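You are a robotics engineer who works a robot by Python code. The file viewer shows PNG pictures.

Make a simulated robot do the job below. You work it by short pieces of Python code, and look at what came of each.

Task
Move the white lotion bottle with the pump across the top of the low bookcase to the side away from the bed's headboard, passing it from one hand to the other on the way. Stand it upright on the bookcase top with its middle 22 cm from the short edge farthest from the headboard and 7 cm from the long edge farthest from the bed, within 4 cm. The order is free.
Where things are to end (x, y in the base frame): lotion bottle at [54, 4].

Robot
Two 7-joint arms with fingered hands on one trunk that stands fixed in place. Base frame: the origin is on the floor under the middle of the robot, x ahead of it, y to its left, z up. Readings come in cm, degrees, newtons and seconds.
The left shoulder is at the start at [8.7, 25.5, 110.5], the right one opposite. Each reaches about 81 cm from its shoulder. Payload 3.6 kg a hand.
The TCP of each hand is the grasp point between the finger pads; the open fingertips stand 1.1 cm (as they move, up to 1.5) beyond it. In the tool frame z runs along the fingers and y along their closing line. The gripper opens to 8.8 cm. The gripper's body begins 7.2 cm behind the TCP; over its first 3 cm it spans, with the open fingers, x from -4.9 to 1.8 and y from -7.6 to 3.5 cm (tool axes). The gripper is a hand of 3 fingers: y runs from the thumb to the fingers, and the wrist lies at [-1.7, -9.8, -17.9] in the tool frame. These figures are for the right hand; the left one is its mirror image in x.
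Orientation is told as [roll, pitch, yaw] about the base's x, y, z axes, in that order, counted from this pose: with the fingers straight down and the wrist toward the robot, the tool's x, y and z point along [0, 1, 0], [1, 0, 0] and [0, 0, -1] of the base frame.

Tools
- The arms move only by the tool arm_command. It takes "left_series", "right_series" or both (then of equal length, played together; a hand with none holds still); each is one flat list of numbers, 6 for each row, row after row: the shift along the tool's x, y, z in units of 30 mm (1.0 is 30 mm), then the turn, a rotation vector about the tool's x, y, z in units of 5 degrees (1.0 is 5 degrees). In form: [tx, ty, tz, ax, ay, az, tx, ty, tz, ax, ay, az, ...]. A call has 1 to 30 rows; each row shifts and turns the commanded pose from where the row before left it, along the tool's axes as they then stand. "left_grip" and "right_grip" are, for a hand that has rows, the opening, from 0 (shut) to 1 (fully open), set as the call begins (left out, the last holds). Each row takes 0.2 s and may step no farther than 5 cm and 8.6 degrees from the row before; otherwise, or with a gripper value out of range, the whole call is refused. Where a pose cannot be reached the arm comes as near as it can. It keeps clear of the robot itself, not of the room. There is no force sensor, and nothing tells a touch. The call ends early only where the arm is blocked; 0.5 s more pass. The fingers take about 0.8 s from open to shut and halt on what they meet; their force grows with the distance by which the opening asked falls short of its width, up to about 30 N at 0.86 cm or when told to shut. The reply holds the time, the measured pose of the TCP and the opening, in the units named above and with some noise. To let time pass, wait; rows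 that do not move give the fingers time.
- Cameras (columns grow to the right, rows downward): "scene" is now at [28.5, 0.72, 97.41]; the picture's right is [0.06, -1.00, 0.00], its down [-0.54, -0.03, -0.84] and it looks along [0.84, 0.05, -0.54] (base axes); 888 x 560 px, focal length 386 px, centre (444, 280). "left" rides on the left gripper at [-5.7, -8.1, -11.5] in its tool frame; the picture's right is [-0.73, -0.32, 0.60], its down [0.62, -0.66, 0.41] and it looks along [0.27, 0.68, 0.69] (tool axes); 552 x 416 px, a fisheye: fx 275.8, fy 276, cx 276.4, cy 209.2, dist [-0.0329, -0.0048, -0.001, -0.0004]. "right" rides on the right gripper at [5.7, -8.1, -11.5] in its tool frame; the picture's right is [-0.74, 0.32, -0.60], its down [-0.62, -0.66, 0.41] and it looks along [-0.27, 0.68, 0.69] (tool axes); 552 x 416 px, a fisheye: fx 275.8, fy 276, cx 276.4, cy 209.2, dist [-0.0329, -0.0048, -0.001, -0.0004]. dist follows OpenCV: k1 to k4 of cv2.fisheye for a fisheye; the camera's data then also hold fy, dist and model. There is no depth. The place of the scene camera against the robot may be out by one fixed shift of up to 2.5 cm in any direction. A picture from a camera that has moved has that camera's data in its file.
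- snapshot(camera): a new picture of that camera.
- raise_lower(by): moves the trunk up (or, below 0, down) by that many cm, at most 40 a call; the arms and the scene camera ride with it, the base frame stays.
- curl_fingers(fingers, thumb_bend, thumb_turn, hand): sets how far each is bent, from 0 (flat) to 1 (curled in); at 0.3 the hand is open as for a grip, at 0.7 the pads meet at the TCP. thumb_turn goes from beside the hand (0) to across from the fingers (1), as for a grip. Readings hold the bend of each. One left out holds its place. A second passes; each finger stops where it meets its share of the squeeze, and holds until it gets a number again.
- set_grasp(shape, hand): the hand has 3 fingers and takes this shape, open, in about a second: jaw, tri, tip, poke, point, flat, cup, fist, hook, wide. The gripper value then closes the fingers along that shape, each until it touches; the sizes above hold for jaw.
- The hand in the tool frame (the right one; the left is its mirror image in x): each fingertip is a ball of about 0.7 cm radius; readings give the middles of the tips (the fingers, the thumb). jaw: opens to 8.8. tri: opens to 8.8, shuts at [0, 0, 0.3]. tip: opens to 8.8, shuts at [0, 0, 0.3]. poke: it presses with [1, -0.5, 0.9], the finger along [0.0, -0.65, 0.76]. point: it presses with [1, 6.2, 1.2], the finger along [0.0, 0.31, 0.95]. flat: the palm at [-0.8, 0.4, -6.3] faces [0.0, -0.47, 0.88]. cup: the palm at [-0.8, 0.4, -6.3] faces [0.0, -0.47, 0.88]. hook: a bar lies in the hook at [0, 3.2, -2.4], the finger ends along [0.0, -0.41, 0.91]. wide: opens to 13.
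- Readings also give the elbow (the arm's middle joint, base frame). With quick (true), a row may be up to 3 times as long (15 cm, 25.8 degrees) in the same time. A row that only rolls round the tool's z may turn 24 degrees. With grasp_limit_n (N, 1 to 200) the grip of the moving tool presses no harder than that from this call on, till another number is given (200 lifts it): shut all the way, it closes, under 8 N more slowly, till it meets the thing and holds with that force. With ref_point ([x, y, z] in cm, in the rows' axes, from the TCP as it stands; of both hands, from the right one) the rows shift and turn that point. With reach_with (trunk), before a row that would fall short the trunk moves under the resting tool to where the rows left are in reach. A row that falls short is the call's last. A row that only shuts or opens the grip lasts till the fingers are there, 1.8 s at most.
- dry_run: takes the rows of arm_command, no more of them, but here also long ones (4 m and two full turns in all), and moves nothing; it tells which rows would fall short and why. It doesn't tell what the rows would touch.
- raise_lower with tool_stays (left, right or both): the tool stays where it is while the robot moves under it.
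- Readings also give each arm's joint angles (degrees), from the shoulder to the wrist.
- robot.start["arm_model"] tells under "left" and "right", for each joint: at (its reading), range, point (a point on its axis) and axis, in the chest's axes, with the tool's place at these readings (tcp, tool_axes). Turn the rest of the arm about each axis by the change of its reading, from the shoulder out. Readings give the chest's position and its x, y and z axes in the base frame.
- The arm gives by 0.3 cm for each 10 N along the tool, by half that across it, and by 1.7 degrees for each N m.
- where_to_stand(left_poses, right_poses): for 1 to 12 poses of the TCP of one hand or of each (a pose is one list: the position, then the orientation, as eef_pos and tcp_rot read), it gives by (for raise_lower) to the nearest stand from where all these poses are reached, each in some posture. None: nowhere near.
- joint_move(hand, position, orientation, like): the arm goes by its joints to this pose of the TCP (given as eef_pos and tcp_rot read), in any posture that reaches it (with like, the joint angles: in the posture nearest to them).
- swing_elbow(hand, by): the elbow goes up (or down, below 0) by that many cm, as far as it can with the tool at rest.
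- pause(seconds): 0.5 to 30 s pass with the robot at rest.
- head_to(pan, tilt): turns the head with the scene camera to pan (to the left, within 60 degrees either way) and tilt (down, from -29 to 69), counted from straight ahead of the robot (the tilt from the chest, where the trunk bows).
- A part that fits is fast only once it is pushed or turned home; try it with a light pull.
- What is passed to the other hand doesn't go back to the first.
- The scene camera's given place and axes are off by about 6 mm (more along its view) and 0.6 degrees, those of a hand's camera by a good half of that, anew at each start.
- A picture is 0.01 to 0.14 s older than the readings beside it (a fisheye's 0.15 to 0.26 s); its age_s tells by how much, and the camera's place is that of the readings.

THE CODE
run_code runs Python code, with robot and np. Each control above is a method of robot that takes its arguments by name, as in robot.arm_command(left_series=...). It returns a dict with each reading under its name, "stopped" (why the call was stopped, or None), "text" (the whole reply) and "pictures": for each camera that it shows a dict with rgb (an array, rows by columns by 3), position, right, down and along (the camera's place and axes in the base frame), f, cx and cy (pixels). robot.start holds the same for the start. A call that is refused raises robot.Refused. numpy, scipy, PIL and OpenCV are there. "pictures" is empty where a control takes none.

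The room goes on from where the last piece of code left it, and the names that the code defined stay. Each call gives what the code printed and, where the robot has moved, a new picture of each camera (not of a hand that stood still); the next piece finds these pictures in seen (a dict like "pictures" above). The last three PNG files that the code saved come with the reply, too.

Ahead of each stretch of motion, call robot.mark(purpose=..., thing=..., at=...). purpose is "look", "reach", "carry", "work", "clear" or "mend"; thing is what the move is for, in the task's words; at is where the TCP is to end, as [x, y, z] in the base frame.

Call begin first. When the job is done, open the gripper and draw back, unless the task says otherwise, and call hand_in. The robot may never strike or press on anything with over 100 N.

Request:
begin()

```text
The code runs in /workdir/runs/start0.
time_s: 0.0
left_eef_pos: [44.26, 24.19, 105.01]
left_tcp_rot: [0.0, 0.0, -0.1]
left_gripper_width: 8.77
left_shape: jaw
left_bend: [0.3, 0.3, 0.97]
left_fingertips: [[-0.93, 5.09, 0.38], [1.02, 5.04, 0.33], [0.0, -5.08, 0.06]]
left_joint angles: [80.0, 50.0, -35.7, 135.2, 68.3, -115.5, 63.5]
left_elbow: [29.68, 48.42, 105.73]
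right_eef_pos: [53.91, -18.82, 98.62]
right_tcp_rot: [-0.1, 0.0, 0.0]
right_gripper_width: 8.78
right_shape: jaw
right_bend: [0.3, 0.3, 0.97]
right_fingertips: [[0.96, 5.12, 0.29], [-1.0, 5.06, 0.3], [0.01, -5.03, 0.09]]
right_joint angles: [65.0, 26.6, -31.9, 117.9, 35.4, -115.4, 43.9]
right_elbow: [33.32, -37.87, 96.04]
trunk travel left (down, up): [-25.0, 50.7]
chest position: [7.03, 0.01, 110.67]
chest axes: [[0.9842, -0.0003, -0.1772], [0.0002, 1.0, -0.0003], [0.1772, 0.0003, 0.9842]]
head pan, tilt: [3.5, 32.5]
at 0 s; pictures: scene, right, left
```

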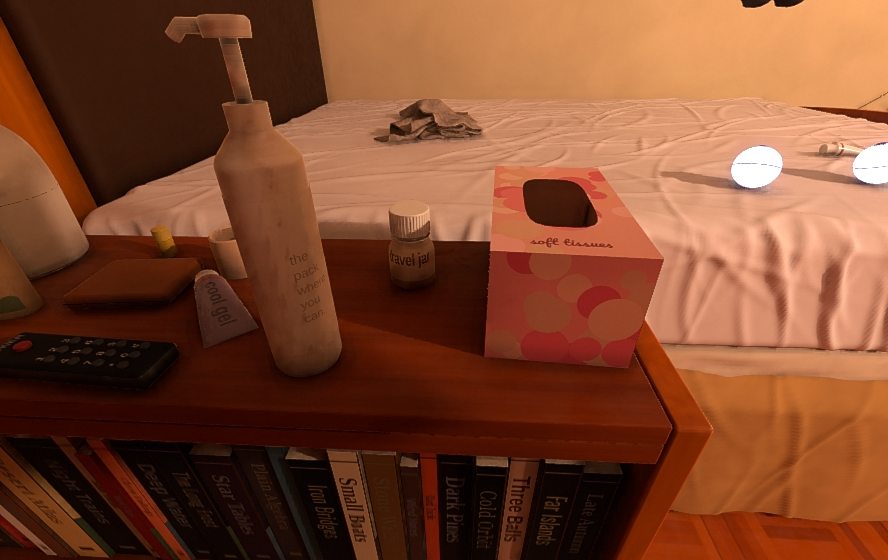

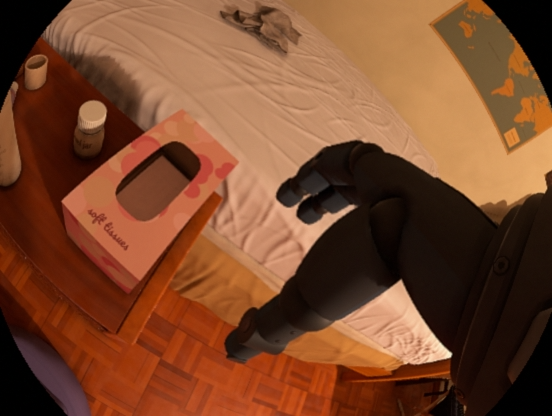

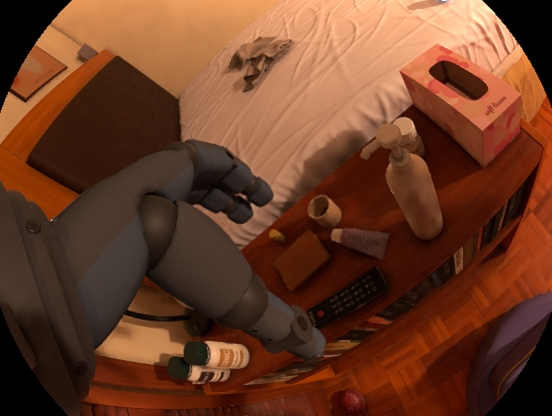

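```python
from PIL import Image
import cv2
S=robot.start
print(S.keys())
for k,p in S['pictures'].items():
    print(k,{a:b for a,b in p.items() if a!='rgb'})
print(S['arm_model'])
def up(p,name,s=2,box=None,g=0.6):
    im=p['rgb']
    if box: im=im[box[1]:box[3],box[0]:box[2]]
    im=(255*(im/255.)**g).astype(np.uint8)
    Image.fromarray(cv2.resize(im,None,fx=s,fy=s,interpolation=cv2.INTER_CUBIC)).save(name)
P0=S['pictures']
up(P0['scene'],'s.png',2);up(P0['left'],'l.png',3);up(P0['right'],'r.png',3)
```

```text
dict_keys(['stopped', 'text', 'time_s', 'left_eef_pos', 'left_tcp_rot', 'left_gripper_width', 'left_shape', 'left_bend', 'left_fingertips', 'left_joint angles', 'left_elbow', 'right_eef_pos', 'right_tcp_rot', 'right_gripper_width', 'right_shape', 'right_bend', 'right_fingertips', 'right_joint angles', 'right_elbow', 'trunk travel left (down, up)', 'chest position', 'chest axes', 'head pan, tilt', 'pictures', 'arm_model'])
scene {'position': array([28.5 ,  0.72, 97.41]), 'right': array([ 6.040e-02, -9.982e-01,  1.000e-04]), 'down': array([-0.5394, -0.0327, -0.8414]), 'along': array([ 0.8399,  0.0508, -0.5404]), 'f': 386.5, 'cx': 444.0, 'cy': 280.0, 'age_s': 0.107}
right {'position': array([ 45.85, -12.89, 110.2 ]), 'right': array([ 0.3196, -0.7341,  0.5992]), 'down': array([-0.6651, -0.6241, -0.4099]), 'along': array([ 0.6749, -0.2675, -0.6877]), 'f': 275.8, 'cx': 276.4, 'cy': 209.2, 'fy': 276.0, 'dist': array([-0.0329, -0.0048, -0.001 , -0.0004]), 'model': 'fisheye', 'age_s': 0.206}
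left {'position': array([ 36.27,  18.36, 116.6 ]), 'right': array([-0.3188, -0.7356, -0.5977]), 'down': array([-0.6661,  0.6225, -0.4109]), 'along': array([ 0.6743,  0.2671, -0.6884]), 'f': 275.8, 'cx': 276.4, 'cy': 209.2, 'fy': 276.0, 'dist': array([-0.0329, -0.0048, -0.001 , -0.0004]), 'model': 'fisheye', 'age_s': 0.181}
{'left': {'at': [80.0, 49.99, -35.68, 135.23, 68.3, -115.45, 63.45], 'range': [[-66.0, 170.0], [-23.0, 147.0], [-147.0, 147.0], [2.0, 144.0], [-164.0, 164.0], [-115.0, 115.0], [-172.0, 172.0]], 'point': [[1.57, 18.62, 0.04], [1.57, 25.43, 0.04], [7.5, 32.6, -0.98], [23.02, 48.23, -1.25], [25.13, 41.58, 5.44], [24.3, 25.76, 16.95], [28.34, 25.76, 13.23]], 'axis': [[0.0001, -1.0, -0.0003], [0.17, -0.0003, 0.9854], [-0.6335, -0.766, 0.1091], [0.514, -0.522, -0.6807], [0.0425, 0.808, -0.5876], [-0.606, -0.4468, -0.6581], [-0.7355, -0.0005, 0.6775]], 'slides': [False, False, False, False, False, False, False], 'tcp': [37.14, 24.09, 1.11], 'tool_axes': [[-0.0002, 1.0, 0.0005], [0.9837, 0.0001, 0.1796], [0.1796, 0.0005, -0.9837]]}, 'right': {'at': [65.01, 26.57, -31.92, 117.87, 35.41, -115.43, 43.93], 'range': [[-66.0, 170.0], [-23.0, 147.0], [-147.0, 147.0], [2.0, 144.0], [-164.0, 164.0], [-115.0, 115.0], [-172.0, 172.0]], 'point': [[1.57, -18.69, 0.03], [1.57, -25.49, 0.03], [9.18, -29.68, -3.48], [28.58, -38.07, -9.71], [32.59, -32.8, -2.67], [35.04, -20.52, 12.39], [39.08, -20.52, 8.66]], 'axis': [[0.0001, -1.0, -0.0003], [-0.419, 0.0003, -0.908], [0.8121, -0.4471, -0.3749], [-0.1231, -0.7594, 0.6389], [0.1246, 0.6268, 0.7691], [0.4701, -0.7199, 0.5106], [0.7356, -0.0001, -0.6774]], 'slides': [False, False, False, False, False, False, False], 'tcp': [47.88, -18.85, -3.45], 'tool_axes': [[-0.0002, 1.0, -0.0003], [0.9837, 0.0003, 0.1798], [0.1798, -0.0003,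 -0.9837]]}}
at 0 s; pictures: s.png, l.png, r.png
```

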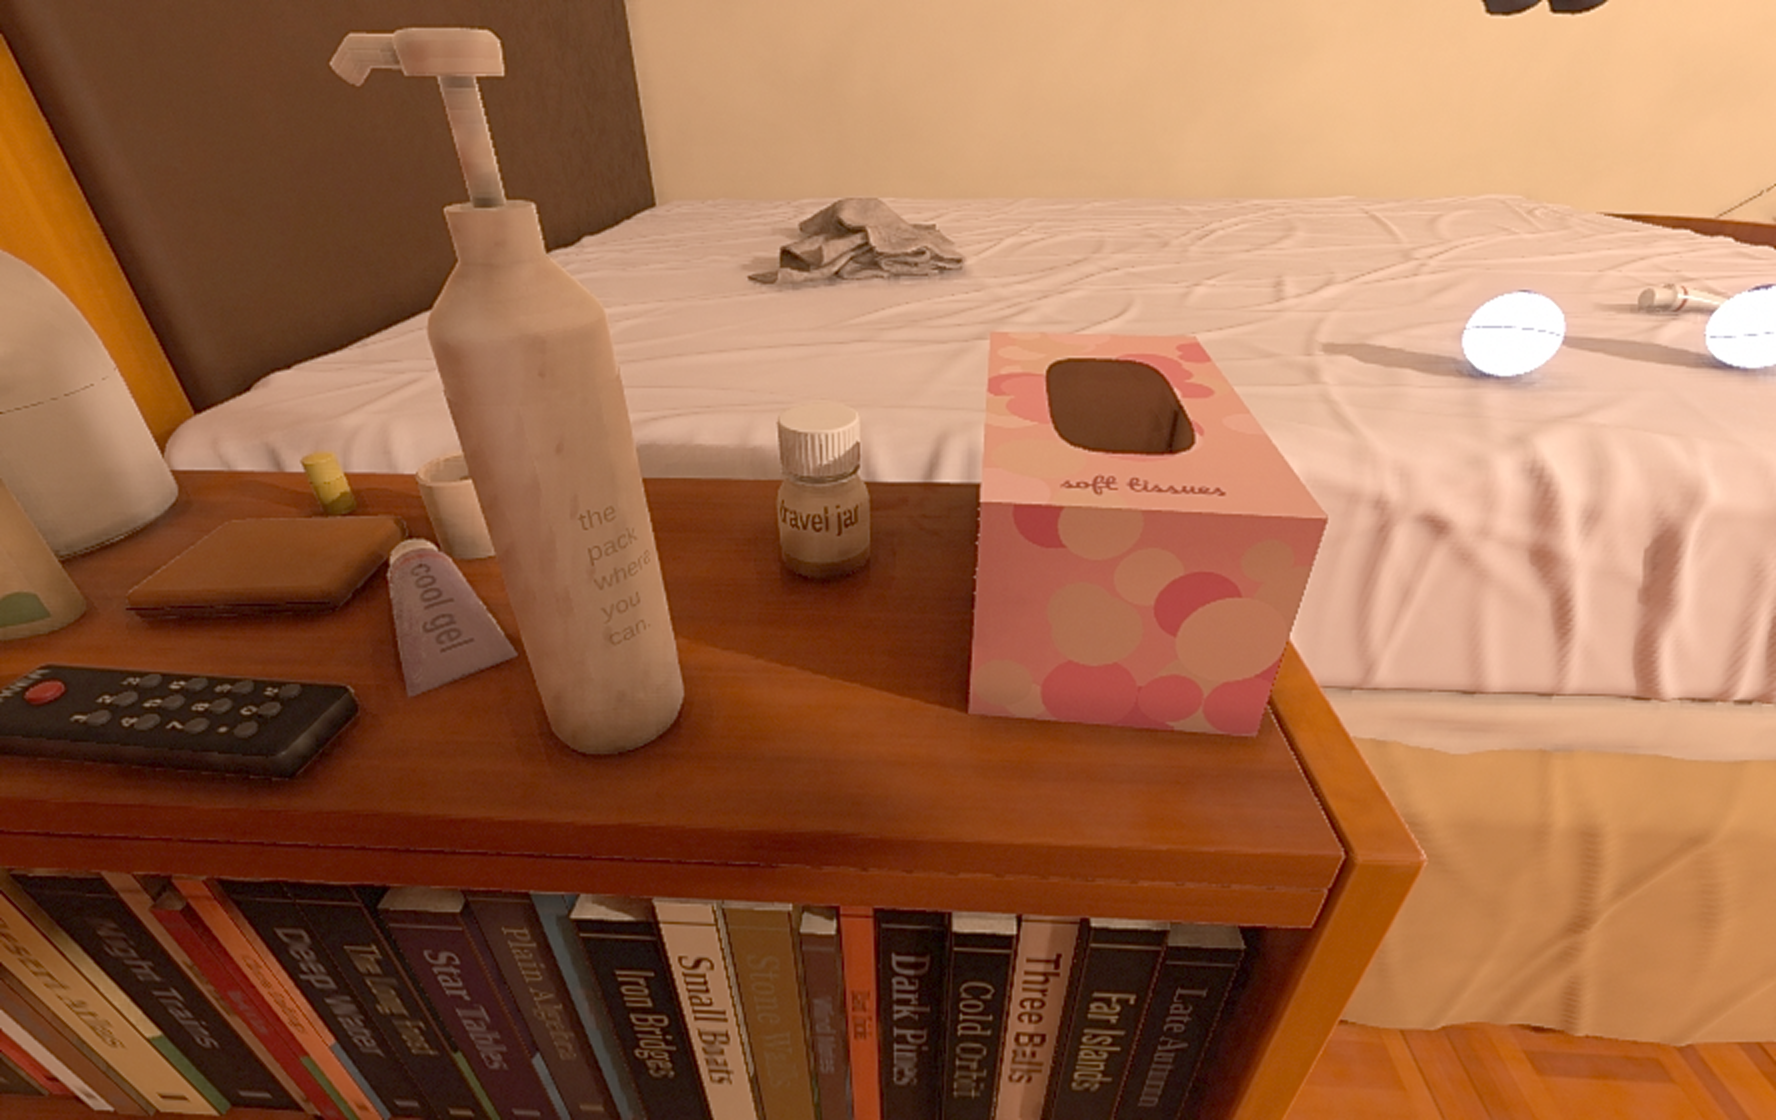

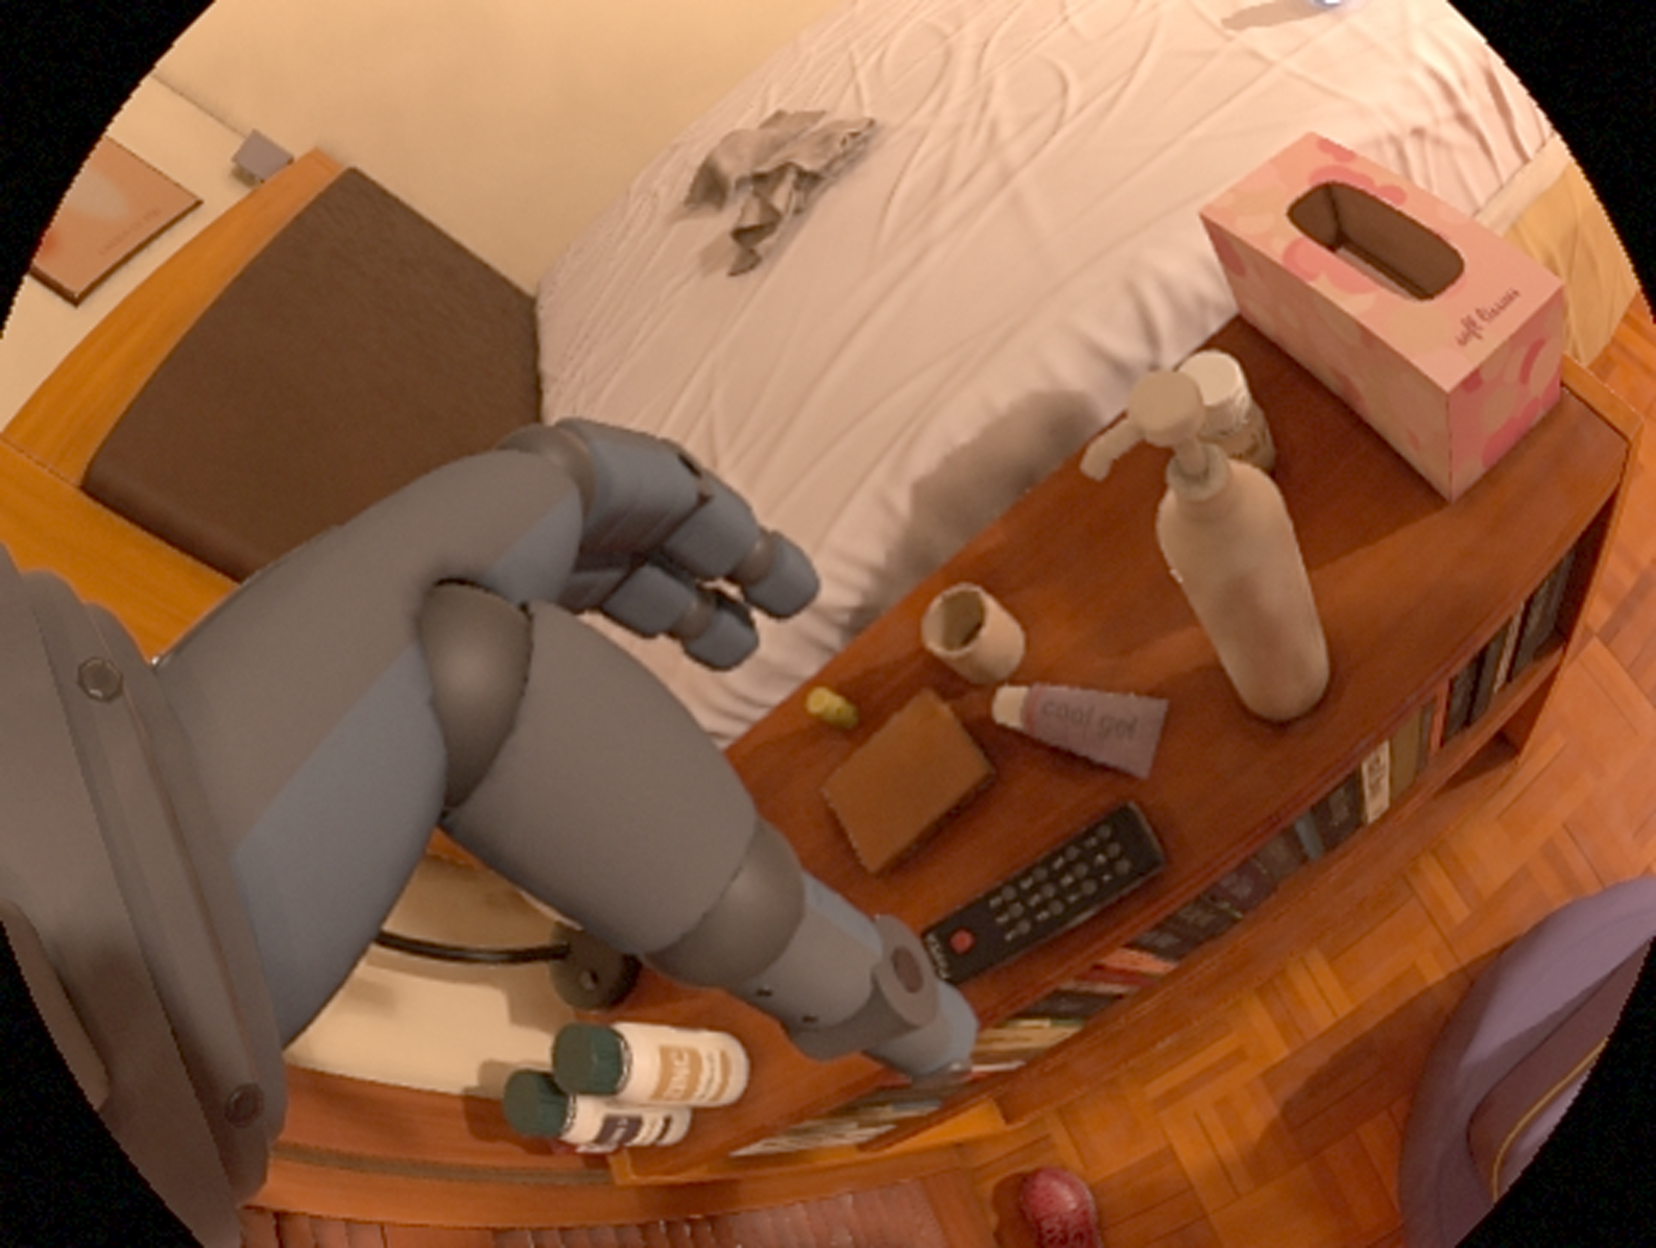

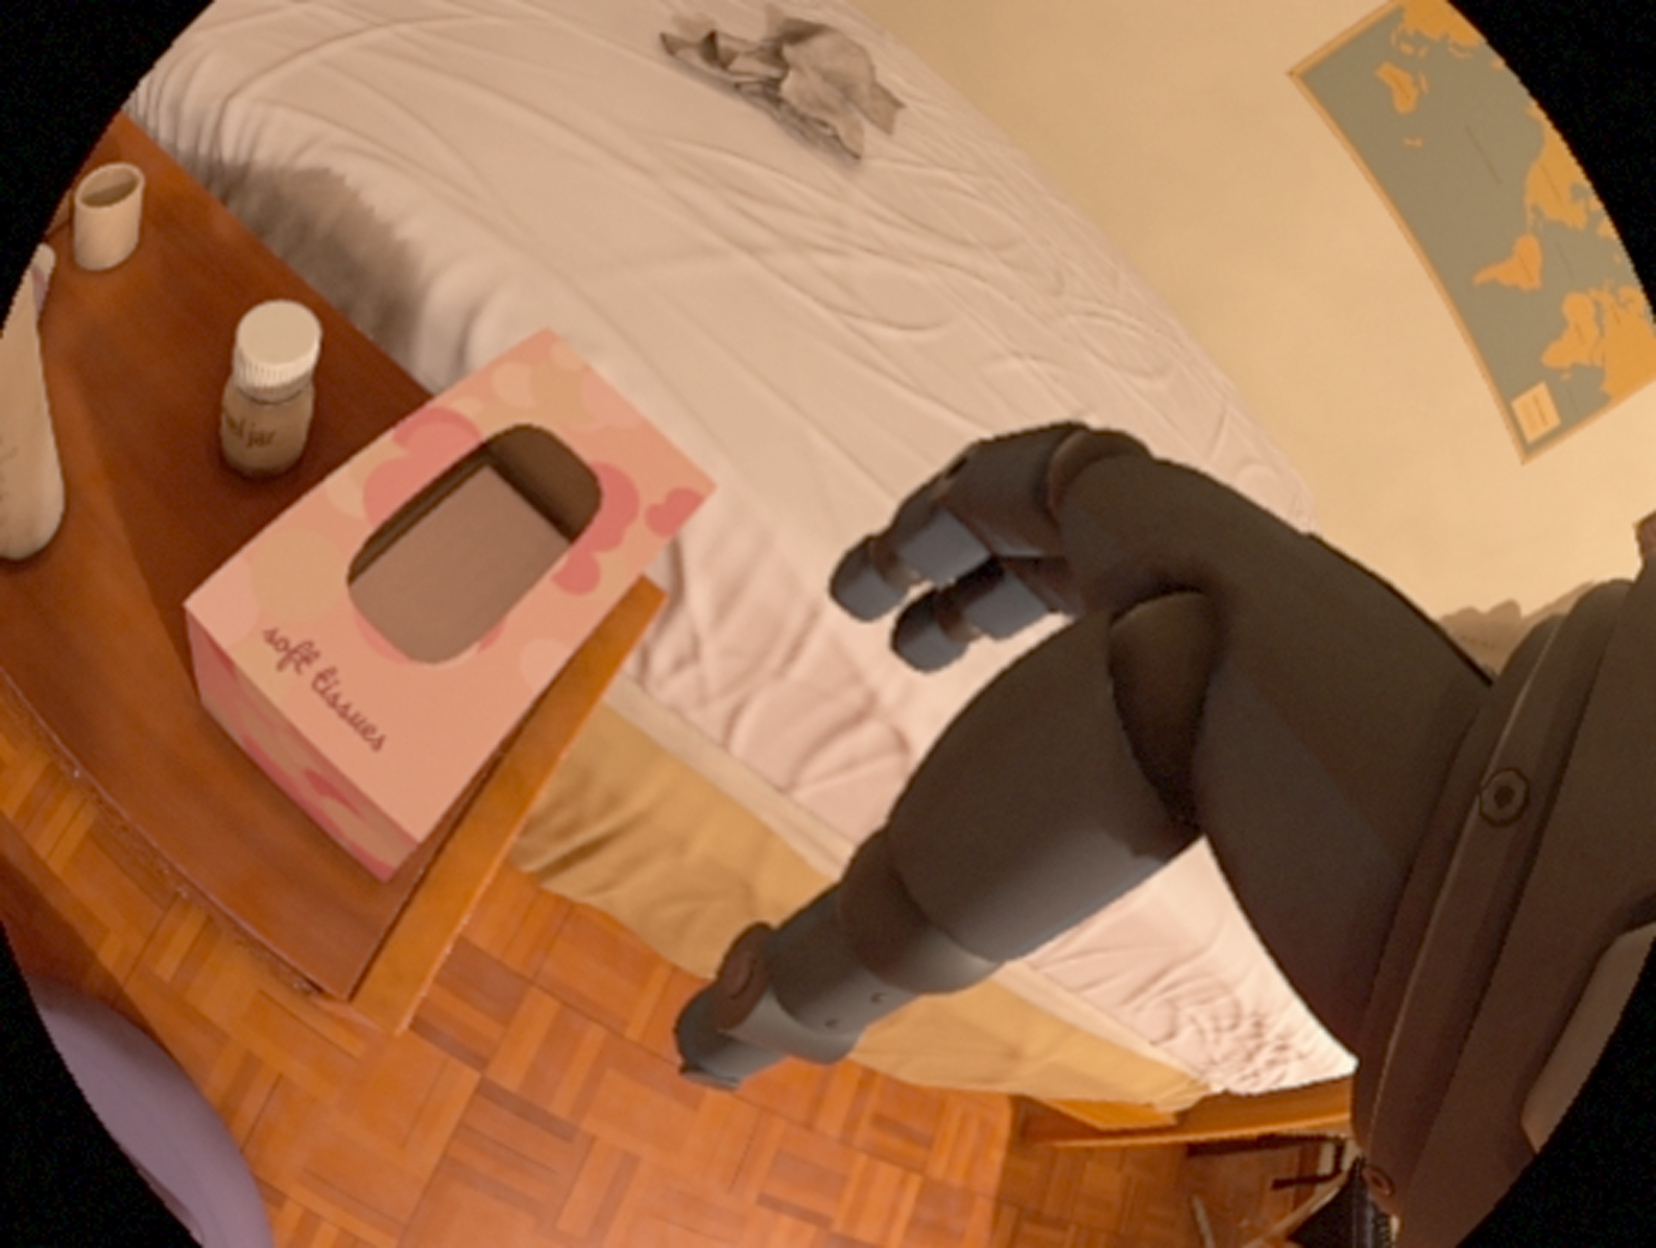

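```python
def ray(p,u,v):
    if p.get('model')=='fisheye':
        K=np.array([[p['f'],0,p['cx']],[0,p['fy'],p['cy']],[0,0,1]])
        xd=(u-p['cx'])/p['f']; yd=(v-p['cy'])/p['fy']; td=np.hypot(xd,yd); t=td;k=p['dist']
        for i in range(20): t=td/(1+k[0]*t**2+k[1]*t**4+k[2]*t**6+k[3]*t**8)
        d=np.array([np.sin(t)*xd/td,np.sin(t)*yd/td,np.cos(t)])
    else: d=np.array([(u-p['cx'])/p['f'],(v-p['cy'])/p['f'],1])
    d=d[0]*np.array(p['right'])+d[1]*np.array(p['down'])+d[2]*np.array(p['along'])
    return np.array(p['position'],float),d/np.linalg.norm(d)
def proj(p,X):
    d=np.array(X)-p['position']; x,y,z=d@p['right'],d@p['down'],d@p['along']
    if p.get('model')=='fisheye':
        r=np.hypot(x,y); t=np.arctan2(r,z);k=p['dist']; td=t*(1+k[0]*t**2+k[1]*t**4+k[2]*t**6+k[3]*t**8)
        return np.array([p['cx']+p['f']*td*x/r,p['cy']+p['fy']*td*y/r])
    return np.array([p['cx']+p['f']*x/z,p['cy']+p['f']*y/z])
def tri(rs):
    A=np.zeros((3,3));b=np.zeros(3)
    for o,d in rs:
        M=np.eye(3)-np.outer(d,d);A+=M;b+=M@o
    X=np.linalg.solve(A,b)
    return X,[round(float(np.linalg.norm(np.cross(X-o,d))),2) for o,d in rs]
def onz(r,z): o,d=r; return o+d*(z-o[2])/d[2]
np.set_printoptions(precision=2,suppress=True,linewidth=150)
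F={'tnl':((979,501),(1449,392),(187,605)),'tnr':((1326,517),(1563,283),(417,842)),'tfl':((991,333),(1200,212),(549,329)),'tfr':((1196,337),(1310,133),(716,486)),
'bnl':((969,712),(1451,501),(202,702)),'bnr':((1256,736),(1559,400),(385,881)),'corner':((1345,857),(1630,440),(347,998)),'jar':((818,415),(1212,378),(278,333)),'cup':((452,470),(955,618),(110,184))}
def R0(c,uv):
    s=2 if c=='scene' else 3
    return ray(P0[c],(uv[0]+.5)/s-.5,(uv[1]+.5)/s-.5)
for k,(a,b,c) in F.items():
    print(k,tri([R0('left',b),R0('right',c)]),tri([R0('scene',a),R0('left',b),R0('right',c)]))
from scipy.optimize import least_squares
def res(x):
    r=[]
    for k,(a,b,c) in F.items():
        o,d=R0('scene',a)
        rs=[(o+x,d),R0('left',b),R0('right',c)]
        X,e=tri(rs)
        for o,d in rs: r+=list(np.cross(X-o,d))
    return r
sol=least_squares(res,np.zeros(3));print(sol.x,np.std(sol.fun))
```

```text
tnl (array([53.81, -2.34, 83.61]), [0.23, 0.23]) (array([53.78, -1.86, 83.78]), [0.78, 0.33, 0.61])
tnr (array([ 53.  , -13.59,  83.81]), [0.28, 0.28]) (array([ 53.  , -13.42,  83.97]), [0.23, 0.19, 0.39])
tfl (array([75.31, -3.71, 83.59]), [0.2, 0.2]) (array([75.17, -3.31, 83.76]), [0.69, 0.31, 0.51])
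tfr (array([ 74.61, -14.97,  83.57]), [0.25, 0.25]) (array([ 74.35, -14.7 ,  83.91]), [0.29, 0.16, 0.41])
bnl (array([53.83, -2.3 , 73.96]), [0.24, 0.24]) (array([53.85, -1.95, 73.55]), [0.68, 0.54, 0.33])
bnr (array([ 53.06, -13.68,  73.93]), [0.15, 0.15]) (array([ 53.13, -13.69,  73.48]), [0.27, 0.31, 0.14])
corner (array([ 47.58, -14.89,  74.23]), [0.1, 0.1]) (array([ 47.58, -15.05,  73.33]), [0.41, 0.49, 0.1])
jar (array([65.51,  5.19, 82.2 ]), [0.16, 0.16]) (array([65.38,  5.68, 82.32]), [0.87, 0.44, 0.55])
cup (array([67.18, 25.55, 78.51]), [0.24, 0.24]) (array([66.94, 26.34, 78.28]), [1.41, 0.95, 0.57])
[ 1.68 -1.2  -0.8 ] 0.11966982401106359
at 0 s; pictures: none, as the robot has not moved
```

```python
SH=sol.x.copy()
def fix(p):
    q=dict(p); q['position']=np.array(p['position'])+SH; return q
P0=dict(S['pictures']); P0['scene']=fix(S['pictures']['scene'])
for k,(a,b,c) in F.items():
    print(k,tri([R0('scene',a),R0('left',b),R0('right',c)]))
print('pump top',tri([R0('scene',(452,30)),R0('left',(1165,400))]))
print('collar top',tri([R0('scene',(490,205)),R0('left',(1196,468))]))
print('nozzle',tri([R0('scene',(343,76)),R0('left',(1093,472))]))
for n,uv in dict(botL=(551,722),botR=(684,695),botF=(612,755),cornerO=(1424,862),front1=(1345,857),front2=(0,795),back1=(650,478),back2=(180,470),gel1=(408,696),gel2=(516,655),gel3=(410,545),rem1=(297,778),rem2=(358,712),jarF=(825,578),lamp=(178,490),bott=(85,610),wal=(335,608),lip=(338,512)).items():
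    print(n,onz(R0('scene',uv),74))
# silhouette fit of cylinder
sil=[('scene',(431,340)),('scene',(480,505)),('scene',(545,705)),('scene',(607,320)),('scene',(640,480)),('scene',(682,680)),('left',(1162,545)),('left',(1195,620)),('left',(1235,690)),('left',(1292,525)),('left',(1312,600)),('left',(1327,665)),('right',(40,350)),('right',(62,490))]
def res(x):
    r=[]
    for c,uv in sil:
        o,d=R0(c,uv); n=np.array([-d[1],d[0]]);n/=np.linalg.norm(n)
        r.append(abs(n@(x[:2]-o[:2]))-x[2])
    return r
s=least_squares(res,[54,15,2.5]);print(s.x,s.fun)
B=s.x
def zat(c,uv,xy):
    o,d=R0(c,uv); t=(xy-o[:2])@d[:2]/(d[:2]@d[:2]); return o+t*d
for n,uv in dict(shL=(429,325),shR=(605,312),neckL=(459,262),neckR=(545,255),colL=(445,208),colR=(536,204),stemL=(440,80),stemR=(478,80),headL=(395,35),headR=(500,35)).items(): print(n,zat('scene',uv,B[:2]))
```

```text
tnl (array([53.78, -2.27, 83.83]), [0.16, 0.18, 0.32])
tnr (array([ 52.96, -13.48,  84.07]), [0.12, 0.25, 0.35])
tfl (array([75.37, -3.71, 83.51]), [0.04, 0.22, 0.18])
tfr (array([ 74.54, -15.01,  83.64]), [0.13, 0.26, 0.25])
bnl (array([53.83, -2.33, 74.03]), [0.07, 0.24, 0.25])
bnr (array([ 53.03, -13.65,  74.11]), [0.09, 0.17, 0.17])
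corner (array([ 47.59, -14.88,  74.17]), [0.06, 0.1, 0.11])
jar (array([65.53,  5.16, 82.19]), [0.05, 0.16, 0.15])
cup (array([67.37, 25.8 , 78.03]), [0.31, 0.43, 0.18])
pump top (array([53.58, 12.38, 97.24]), [0.19, 0.19])
collar top (array([53.71, 12.49, 93.16]), [0.04, 0.04])
nozzle (array([53.9 , 15.75, 96.32]), [0.02, 0.02])
botL [52.3  14.66 74.  ]
botR [54.21  9.7  74.  ]
botF [50.7  11.53 74.  ]
cornerO [ 47.65 -17.49  74.  ]
front1 [ 47.69 -14.92  74.  ]
front2 [47.42 33.28 74.  ]
back1 [74.27 17.7  74.  ]
back2 [73.54 49.11 74.  ]
gel1 [53.44 21.39 74.  ]
gel2 [56.35 18.07 74.  ]
gel3 [65.3  28.42 74.  ]
rem1 [48.85 22.95 74.  ]
rem2 [52.38 22.9  74.  ]
jarF [63.42  4.86 74.  ]
lamp [70.81 46.87 74.  ]
bott [58.42 40.84 74.  ]
wal [59.33 28.67 74.  ]
lip [68.69 34.92 74.  ]
[53.42 12.46  2.59] [-0.24 -0.12 -0.13  0.1   0.17  0.3   0.02  0.36  0.26 -0.   -0.02 -0.03 -0.28 -0.39]
shL [52.14 14.36 90.16]
shR [54.48 10.   89.99]
neckL [52.88 13.35 91.78]
neckR [54.   11.3  91.78]
colL [52.9  13.32 93.22]
colR [54.03 11.23 93.18]
stemL [53.29 12.7  96.25]
stemR [53.72 11.9  96.25]
headL [52.89 13.33 97.22]
headR [54.05 11.18 97.25]
at 0 s; pictures: none, as the robot has not moved
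```

```python
from scipy.spatial.transform import Rotation as Rot, Slerp
RB=np.array([[0,1,0],[1,0,0],[0,0,-1.]]).T
def rot2R(r): return Rot.from_euler('xyz',r,degrees=True).as_matrix()@RB
def R2rot(R): return Rot.from_matrix(R@RB.T).as_euler('xyz',degrees=True)
def side(h,a):
    a=np.radians(a);c,s=np.cos(a),np.sin(a)
    if h=='left': return np.array([[0,0,-1],[s,c,0],[c,-s,0]]).T
    return np.array([[0,0,1],[s,-c,0],[c,s,0]]).T
def pose(r,h): return np.array(r[h+'_eef_pos'],float),rot2R(r[h+'_tcp_rot'])
def rows(path):
    out=[]
    for (p0,A),(p1,Bm) in zip(path[:-1],path[1:]):
        out+=list(A.T@(p1-p0)/3.0)+list(np.degrees(Rot.from_matrix(A.T@Bm).as_rotvec())/5)
    return [float(x) for x in out]
def steps(path):
    r=np.array(rows(path)).reshape(-1,6); return np.linalg.norm(r[:,:3],axis=1).max()*3,np.linalg.norm(r[:,3:],axis=1).max()*5
def ease(n,k=0.25):
    t=(np.arange(n)+.5)/n; v=np.minimum(1,np.minimum(t,1-t)/k+0.1); return np.r_[0,np.cumsum(v)/v.sum()]
def bez(P,t):
    P=[np.array(p,float) for p in P]
    while len(P)>1: P=[a*(1-t)+b*t for a,b in zip(P[:-1],P[1:])]
    return P[0]
def curve(P,A,Bm,n,r0=0,r1=1,k=0.25):
    sl=Slerp([0,1],Rot.from_matrix([A,Bm]))
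    return [(bez(P,t),sl(np.clip((t-r0)/(r1-r0),0,1)).as_matrix()) for t in ease(n,k)]
BC=np.array([53.5,12.4])
pL,RL=pose(S,'left');pR,RR=pose(S,'right')
GL=side('left',40); gL=np.r_[BC,81.0]
preL=gL-GL[:,2]*9
print(R2rot(GL),np.degrees(Rot.from_matrix(RL.T@GL).magnitude()))
path=curve([pL,[42,25,92],preL+[-3,2.5,2],preL],RL,GL,20)
print(steps(path))
d=robot.dry_run(left_series=rows(path));print(d['text'])
GR=side('right',60)
pathR=curve([pR,[50,-16,97],[48,-8,94]],RR,GR,20)
print(steps(pathR))
d=robot.dry_run(right_series=rows(pathR));print(d['text'])
def P6(p,R): return [float(x) for x in list(p)+list(R2rot(R))]
print(robot.where_to_stand(left_poses=[P6(gL,GL),P6([53,8,87],side('left',60))],right_poses=[P6([53,8,93.5],GR),P6([54,4,87.5],side('right',45))])['text'])
```

```text
[-90.   0.  50.] 100.32754419167007
(np.float64(2.203532037435244), np.float64(6.270471511979395))
left hand would fall short: row 5, 6, 7, 8, 9, 10, 11, 12, 13, 14, 15, 16, 17, 18, 20 (row 5: joint 4 at its end (1 is at the shoulder); short by 2.2 cm and 6.0 degrees; another posture of the arm reaches the last pose; with reach_with the robot looks for a place from which the rows are in reach)
left fingertips at the last pose, as now bent (base frame): [[50.0, 21.8, 82.2], [50.0, 21.8, 80.2], [43.3, 14.1, 81.2]]
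(np.float64(1.0057696599857073), np.float64(5.870905134172327))
every row is in reach
right fingertips at the last pose, as now bent (base frame): [[52.5, -10.3, 95.1], [52.5, -10.3, 93.1], [43.6, -5.3, 94.1]]
by: None
at 0 s; pictures: scene
```

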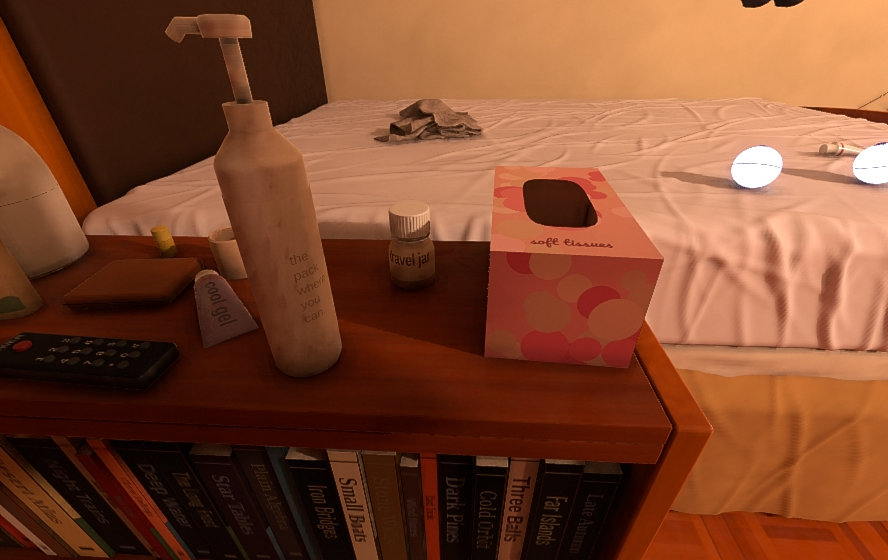

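```python
AM=S['arm_model']
def fk(h,q,st=S):
    m=AM[h];R=np.eye(3);t=np.zeros(3);pts=[]
    for i in range(7):
        p=np.array(m['point'][i]);a=np.array(m['axis'][i]);a=a/np.linalg.norm(a)
        pts.append(R@p+t)
        Ri=Rot.from_rotvec(a*np.radians(q[i]-m['at'][i])).as_matrix()
        t=t+R@(p-Ri@p);R=R@Ri
    C=np.array(st['chest axes']).T;c=np.array(st['chest position'])
    return c+C@(R@np.array(m['tcp'])+t),C@R@np.array(m['tool_axes']).T,[c+C@p for p in pts]
print(fk('left',S['left_joint angles']))
def ik(h,p,R,q0,w=0.01,st=S):
    lo,hi=np.array(AM[h]['range']).T
    def f(q):
        a,b,_=fk(h,q,st); return np.r_[a-p,np.degrees(Rot.from_matrix(R.T@b).as_rotvec())*0.5,w*(q-q0)]
    s=least_squares(f,np.clip(q0,lo+.01,hi-.01),bounds=(lo,hi)); return s.x,np.linalg.norm(s.fun[:6])
qn=np.array([0,20,0,100,0,0,0.])
tests=[('left',gL,GL),('left',preL,GL),('left',[53,8,87],side('left',60)),('right',[53,8,93.5],GR),('right',[54,4,87.5],side('right',45)),('right',[54,4,87.5],side('right',60))]
for h,p,R in tests:
    q,e=ik(h,np.array(p,float),R,qn);print(h,p,q,round(e,2),fk(h,q)[2][3],fk(h,q)[2][5])
    print(robot.where_to_stand(**{h+'_poses':[P6(p,R)]})['text'])
```

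```text
(array([ 43.79,  24.11, 105.16]), array([[-0.,  1.,  0.],
       [ 1.,  0.,  0.],
       [ 0.,  0., -1.]]), [array([  8.59,  18.63, 110.43]), array([  8.59,  25.44, 110.42]), array([ 14.24,  32.61, 108.37]), array([ 29.47,  48.24, 105.35]), array([ 32.74,  41.59, 111.56]), array([ 33.97,  25.77, 123.04]), array([ 37.28,  25.78, 118.65])])
left [53.5 12.4 81. ] [ -3.18 -15.87  -3.58 105.84  36.5   -4.97  37.31] 0.01 [ 4.59 16.73 80.59] [33.51 16.4  79.32]
by: -10.0
left [46.61 18.19 81.  ] [-15.69  -4.56  -3.15 117.66  42.25  -3.14  42.3 ] 0.01 [-2.26 22.8  81.15] [26.62 22.18 79.31]
by: 0.0
left [53, 8, 87] [  2.35  -7.44  -7.62 114.29  40.24 -25.53  43.95] 0.02 [ 7.34 21.01 79.43] [35.58 18.59 85.31]
by: 0.0
right [53, 8, 93.5] [  7.56 -23.   -27.03 108.18 -10.99 -25.32  78.31] 0.08 [  9.98 -12.07  82.13] [35.61 -2.68 91.79]
by: 0.0
right [54, 4, 87.5] [  7.86 -14.4  -32.71 100.28 110.86  26.32 -37.68] 0.12 [  9.93 -16.2   80.52] [34.42 -1.66 85.7 ]
by: -20.0
right [54, 4, 87.5] [  4.24 -23.   -16.35 103.45  22.53 -18.68  44.69] 0.03 [  8.52 -12.53  81.88] [36.59 -6.62 85.8 ]
by: -10.0
at 0 s; pictures: scene
```

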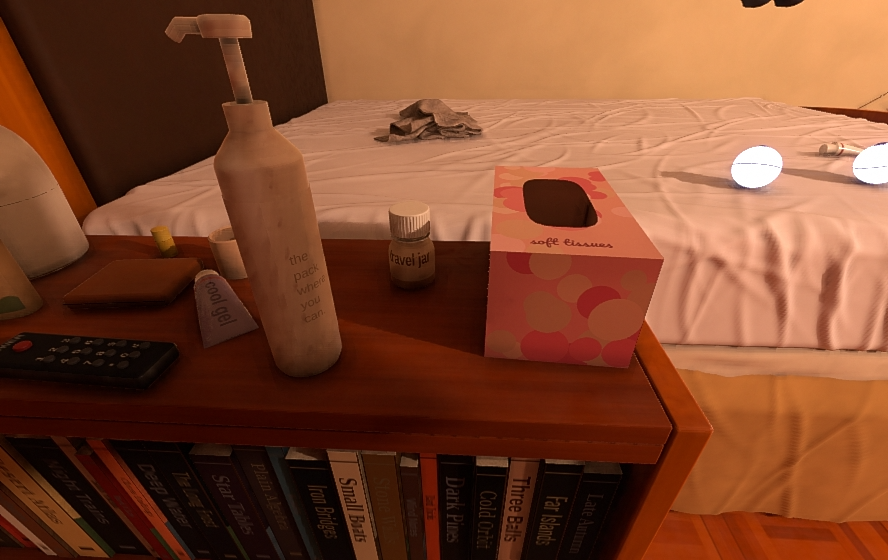

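```python
def ws(h,p,R): 
    return robot.where_to_stand(**{h+'_poses':[P6(p,R)]}).get('by')
for h,p in [('left',gL),('right',[54,4,87.5]),('right',[54,4,81]),('right',[53,4,94]),('right',[53,0,97])]:
    print(h,p,[(a,ws(h,p,side(h,a))) for a in (30,40,50,60,70,80,90)])
for a in (45,60,75):
    G=side('right',a)
    pathR=curve([pR,[50,-16,97],[48,-8,94]],RR,G,18)+curve([[48,-8,94],[54,4,94],[54,4,87.5]],G,G,10)[1:]
    print(a,robot.dry_run(right_series=rows(pathR))['text'])
```

```text
left [53.5 12.4 81. ] [(30, -10.0), (40, -10.0), (50, 0.0), (60, 0.0), (70, 0.0), (80, 0.0), (90, 0.0)]
right [54, 4, 87.5] [(30, -20.0), (40, -20.0), (50, -20.0), (60, -10.0), (70, 0.0), (80, 0.0), (90, 0.0)]
right [54, 4, 81] [(30, 0.0), (40, 0.0), (50, -10.0), (60, -20.0), (70, 0.0), (80, 0.0), (90, 0.0)]
right [53, 4, 94] [(30, -10.0), (40, -10.0), (50, 0.0), (60, 0.0), (70, 0.0), (80, 0.0), (90, 0.0)]
right [53, 0, 97] [(30, -10.0), (40, -10.0), (50, 0.0), (60, 0.0), (70, 0.0), (80, 0.0), (90, 0.0)]
45 every row is in reach
right fingertips at the last pose, as now bent (base frame): [[57.8, 0.6, 88.7], [57.8, 0.6, 86.7], [50.4, 7.7, 87.7]]
60 every row is in reach
right fingertips at the last pose, as now bent (base frame): [[58.6, 1.7, 88.7], [58.6, 1.7, 86.7], [49.6, 6.7, 87.7]]
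75 every row is in reach
right fingertips at the last pose, as now bent (base frame): [[59.0, 3.0, 88.7], [59.0, 3.0, 86.7], [49.1, 5.4, 87.7]]
at 0 s; pictures: scene
```

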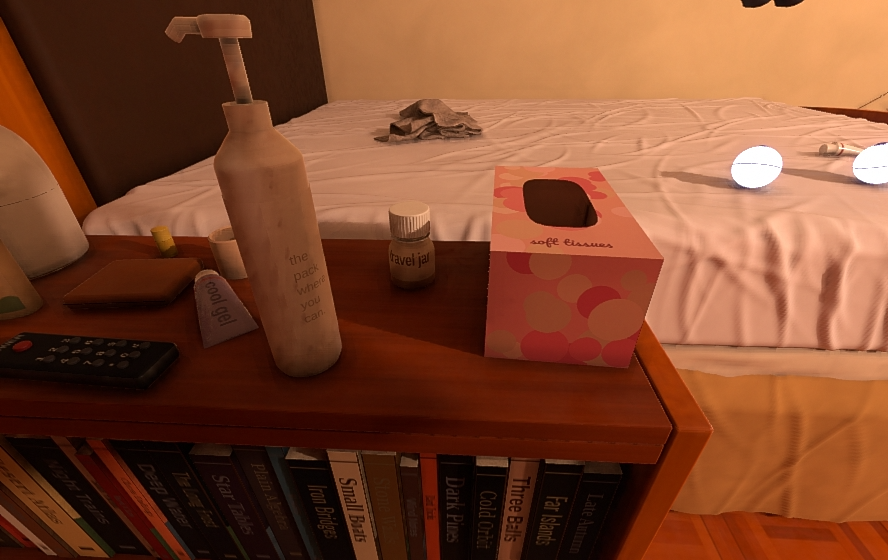

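```python
GL=side('left',50); gL=np.r_[BC,81.5]
preL=gL-GL[:,2]*8.5
WL=np.array([1.7,-9.8,-17.9])
def handpts(p,R,h):
    m=1 if h=='right' else -1
    L=[[1,5.8,1],[-1,5.8,1],[0,-5.9,.8],[2,6,-3],[-2,6,-3],[-4.9,3.5,-7.2],[-4.9,-7.6,-7.2],[1.8,3.5,-7.2],[1.8,-7.6,-7.2],[5.7,-8.1,-11.5],[-4.9,-9.8,-17.9]]
    L=np.array(L)*[m,1,1]; return p+L@R.T
path=curve([pL,[49,27,93],preL+[1,5,4],preL],RL,GL,18,r0=0.03,r1=1,k=0.2)
sh=np.array([8.6,25.4,110.4])
for p,R in path:
    H=handpts(p,R,'left')
    print(p,R2rot(R),round(np.linalg.norm(p+R@WL-sh),1),'bottle',round(np.linalg.norm(H[:,:2]-BC,axis=1).min(),1),'low',H[H[:,2].argmin()])
print(steps(path))
full=path+[(gL,GL),(np.array([53,7,87.5]),side('left',65))]
print(robot.dry_run(left_series=rows(full))['text'])
```

```text
[ 44.26  24.19 105.01] [ 0.   0.  -0.1] 28.7 bottle 10.3 low [ 50.06  23.18 104.01]
[ 44.48  24.32 104.44] [ 0.   0.  -0.1] 28.7 bottle 10.4 low [ 50.28  23.31 103.44]
[ 44.94  24.57 103.24] [-1.78 -0.64  0.56] 28.4 bottle 10.6 low [ 50.74  25.59 102.27]
[ 45.57  24.87 101.45] [-6.49 -2.21  2.38] 27.8 bottle 11.2 low [ 39.72  24.54 100.43]
[46.28 25.13 99.31] [-12.49  -3.97   4.85] 27.2 bottle 12.0 low [40.48 24.46 98.12]
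[46.87 25.25 97.27] [-18.58  -5.46   7.49] 26.8 bottle 12.4 low [41.15 24.24 95.96]
[47.36 25.23 95.35] [-24.75  -6.66  10.29] 26.7 bottle 12.6 low [41.74 23.87 93.95]
[47.76 25.1  93.54] [-30.98  -7.55  13.2 ] 26.7 bottle 12.7 low [42.25 23.38 92.09]
[48.07 24.84 91.84] [-37.26  -8.13  16.21] 27.1 bottle 12.7 low [42.69 22.77 90.38]
[48.3  24.48 90.25] [-43.57  -8.37  19.26] 27.6 bottle 12.7 low [43.05 22.06 88.82]
[48.45 24.01 88.76] [-49.88  -8.28  22.32] 28.3 bottle 12.5 low [43.35 21.26 87.4 ]
[48.54 23.45 87.38] [-56.18  -7.85  25.34] 29.3 bottle 12.3 low [43.59 20.38 86.13]
[48.56 22.8  86.1 ] [-62.44  -7.1   28.3 ] 30.3 bottle 11.9 low [37.93 26.9  84.15]
[48.52 22.07 84.91] [-68.63  -6.04  31.16] 31.6 bottle 11.3 low [37.84 25.53 82.19]
[48.44 21.26 83.83] [-74.76  -4.68  33.88] 32.9 bottle 10.7 low [37.75 24.01 80.39]
[48.31 20.39 82.84] [-80.8   -3.04  36.43] 34.4 bottle 10.2 low [37.67 22.34 78.76]
[48.18 19.65 82.13] [-85.54  -1.55  38.32] 35.6 bottle 9.9 low [37.62 20.94 77.6 ]
[48.08 19.15 81.69] [-88.6   -0.51  39.48] 36.4 bottle 9.6 low [37.6  19.99 76.9 ]
[48.04 18.91 81.5 ] [-90.   0.  40.] 36.8 bottle 9.5 low [46.09 26.68 76.6 ]
(np.float64(2.2726926888865453), np.float64(6.605455707108565))
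every row is in reach
left fingertips at the last pose, as now bent (base frame): [[57.6, 8.8, 88.6], [57.6, 8.8, 86.6], [48.3, 4.7, 87.6]]
at 0 s; pictures: scene
```

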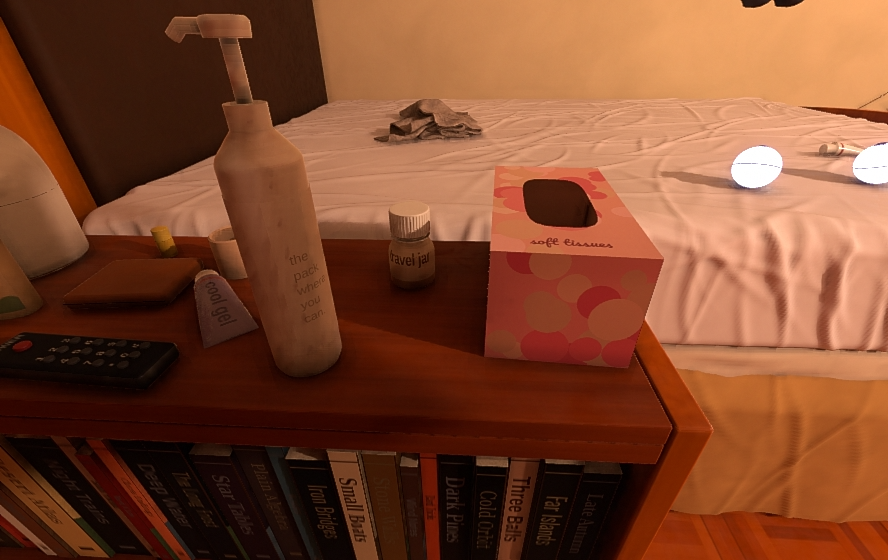

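```python
preL=gL-GL[:,2]*8+[0,0,0.8]
path=curve([pL,[49,27,93],preL+[0,4.5,3],preL],RL,GL,17,r0=0.03,r1=1,k=0.2)
print(steps(path))
d=robot.dry_run(left_series=rows(path));print(d['text'])
if 'every row' in d['text']:
    robot.mark(purpose='reach',thing='lotion bottle',at=[float(x) for x in gL])
    r=robot.arm_command(left_series=rows(path),left_grip=1.0);print(r['text'])
```

```text
(np.float64(2.36748296929857), np.float64(7.000910322108869))
every row is in reach
left fingertips at the last pose, as now bent (base frame): [[52.3, 21.5, 83.5], [52.3, 21.5, 81.5], [44.4, 15.1, 82.5]]
time_s: 4.5
left_eef_pos: [48.21, 18.51, 82.56]
left_tcp_rot: [-89.7, 0.0, 40.1]
left_gripper_width: 8.77
left_shape: jaw
left_bend: [0.3, 0.3, 0.97]
left_fingertips: [[-0.93, 5.09, 0.38], [1.02, 5.04, 0.33], [0.0, -5.08, 0.06]]
left_joint angles: [-10.4, 14.6, -9.3, 118.4, -10.8, -6.0, 110.7]
left_elbow: [0.97, 32.93, 81.15]
right_eef_pos: [53.91, -18.83, 98.58]
right_tcp_rot: [-0.1, 0.0, 0.0]
right_gripper_width: 8.78
right_shape: jaw
right_bend: [0.3, 0.3, 0.97]
right_fingertips: [[0.96, 5.12, 0.29], [-1.0, 5.06, 0.3], [0.01, -5.03, 0.09]]
right_joint angles: [64.9, 26.5, -32.0, 117.6, 35.3, -115.2, 43.9]
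right_elbow: [33.32, -37.87, 96.04]
left joints allow a turn about the tool's z of: [360.0, -140.0]
trunk travel left (down, up): [-25.0, 50.7]
chest position: [7.0, 0.03, 110.76]
chest axes: [[0.9844, 0.0, -0.176], [0.0, 1.0, 0.0], [0.176, 0.0, 0.9844]]
head pan, tilt: [3.5, 32.5]
at 4 s; pictures: scene, left
```

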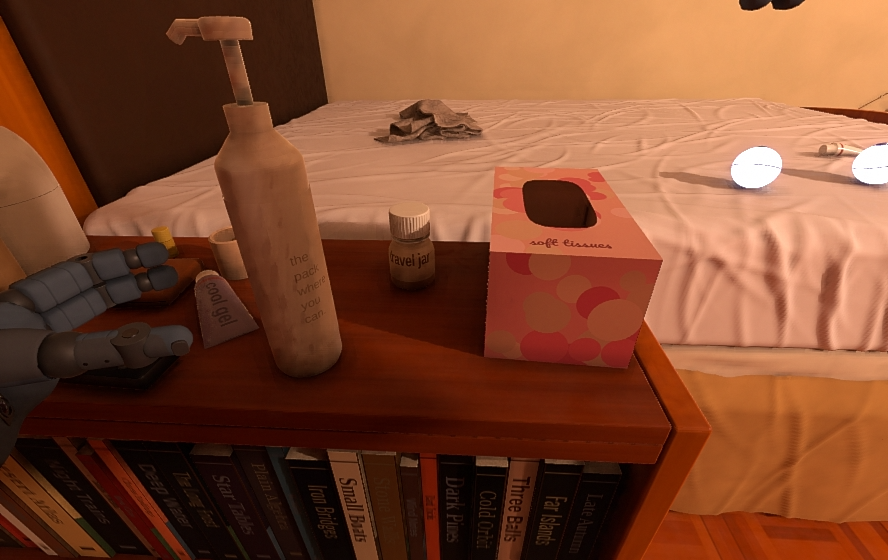

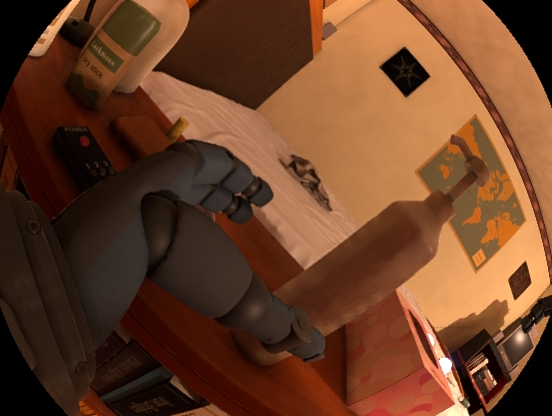

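```python
def overlay(p,name,c,z0=74,tips=[],s=2,rad=2.5):
    im=(255*(p['rgb']/255.)**0.6).astype(np.uint8); im=cv2.resize(im,None,fx=s,fy=s,interpolation=cv2.INTER_CUBIC)
    def pt(X,col,rr=1):
        u=(proj(p,X)+.5)*s-.5
        if np.all(np.abs(u)<5000): cv2.circle(im,(int(u[0]),int(u[1])),rr,col,-1)
    for z,ra in [(0,rad),(5,rad),(10,rad),(16,rad),(19.2,1.2),(23.2,1.2)]:
        for t in np.linspace(0,6.283,40): pt([c[0]+ra*np.cos(t),c[1]+ra*np.sin(t),z0+z],(0,255,0))
    for t in tips: pt(t,(255,0,0),4)
    Image.fromarray(im).save(name)
def tips(r,h):
    p,R=pose(r,h); return [p+R@np.array(t) for t in r[h+'_fingertips']]
overlay(fix(seen['scene']),'s.png',BC,tips=tips(r,'left'))
overlay(seen['left'],'l.png',BC,tips=tips(r,'left'),s=3)
```

```text
at 4 s; pictures: s.png, l.png
```

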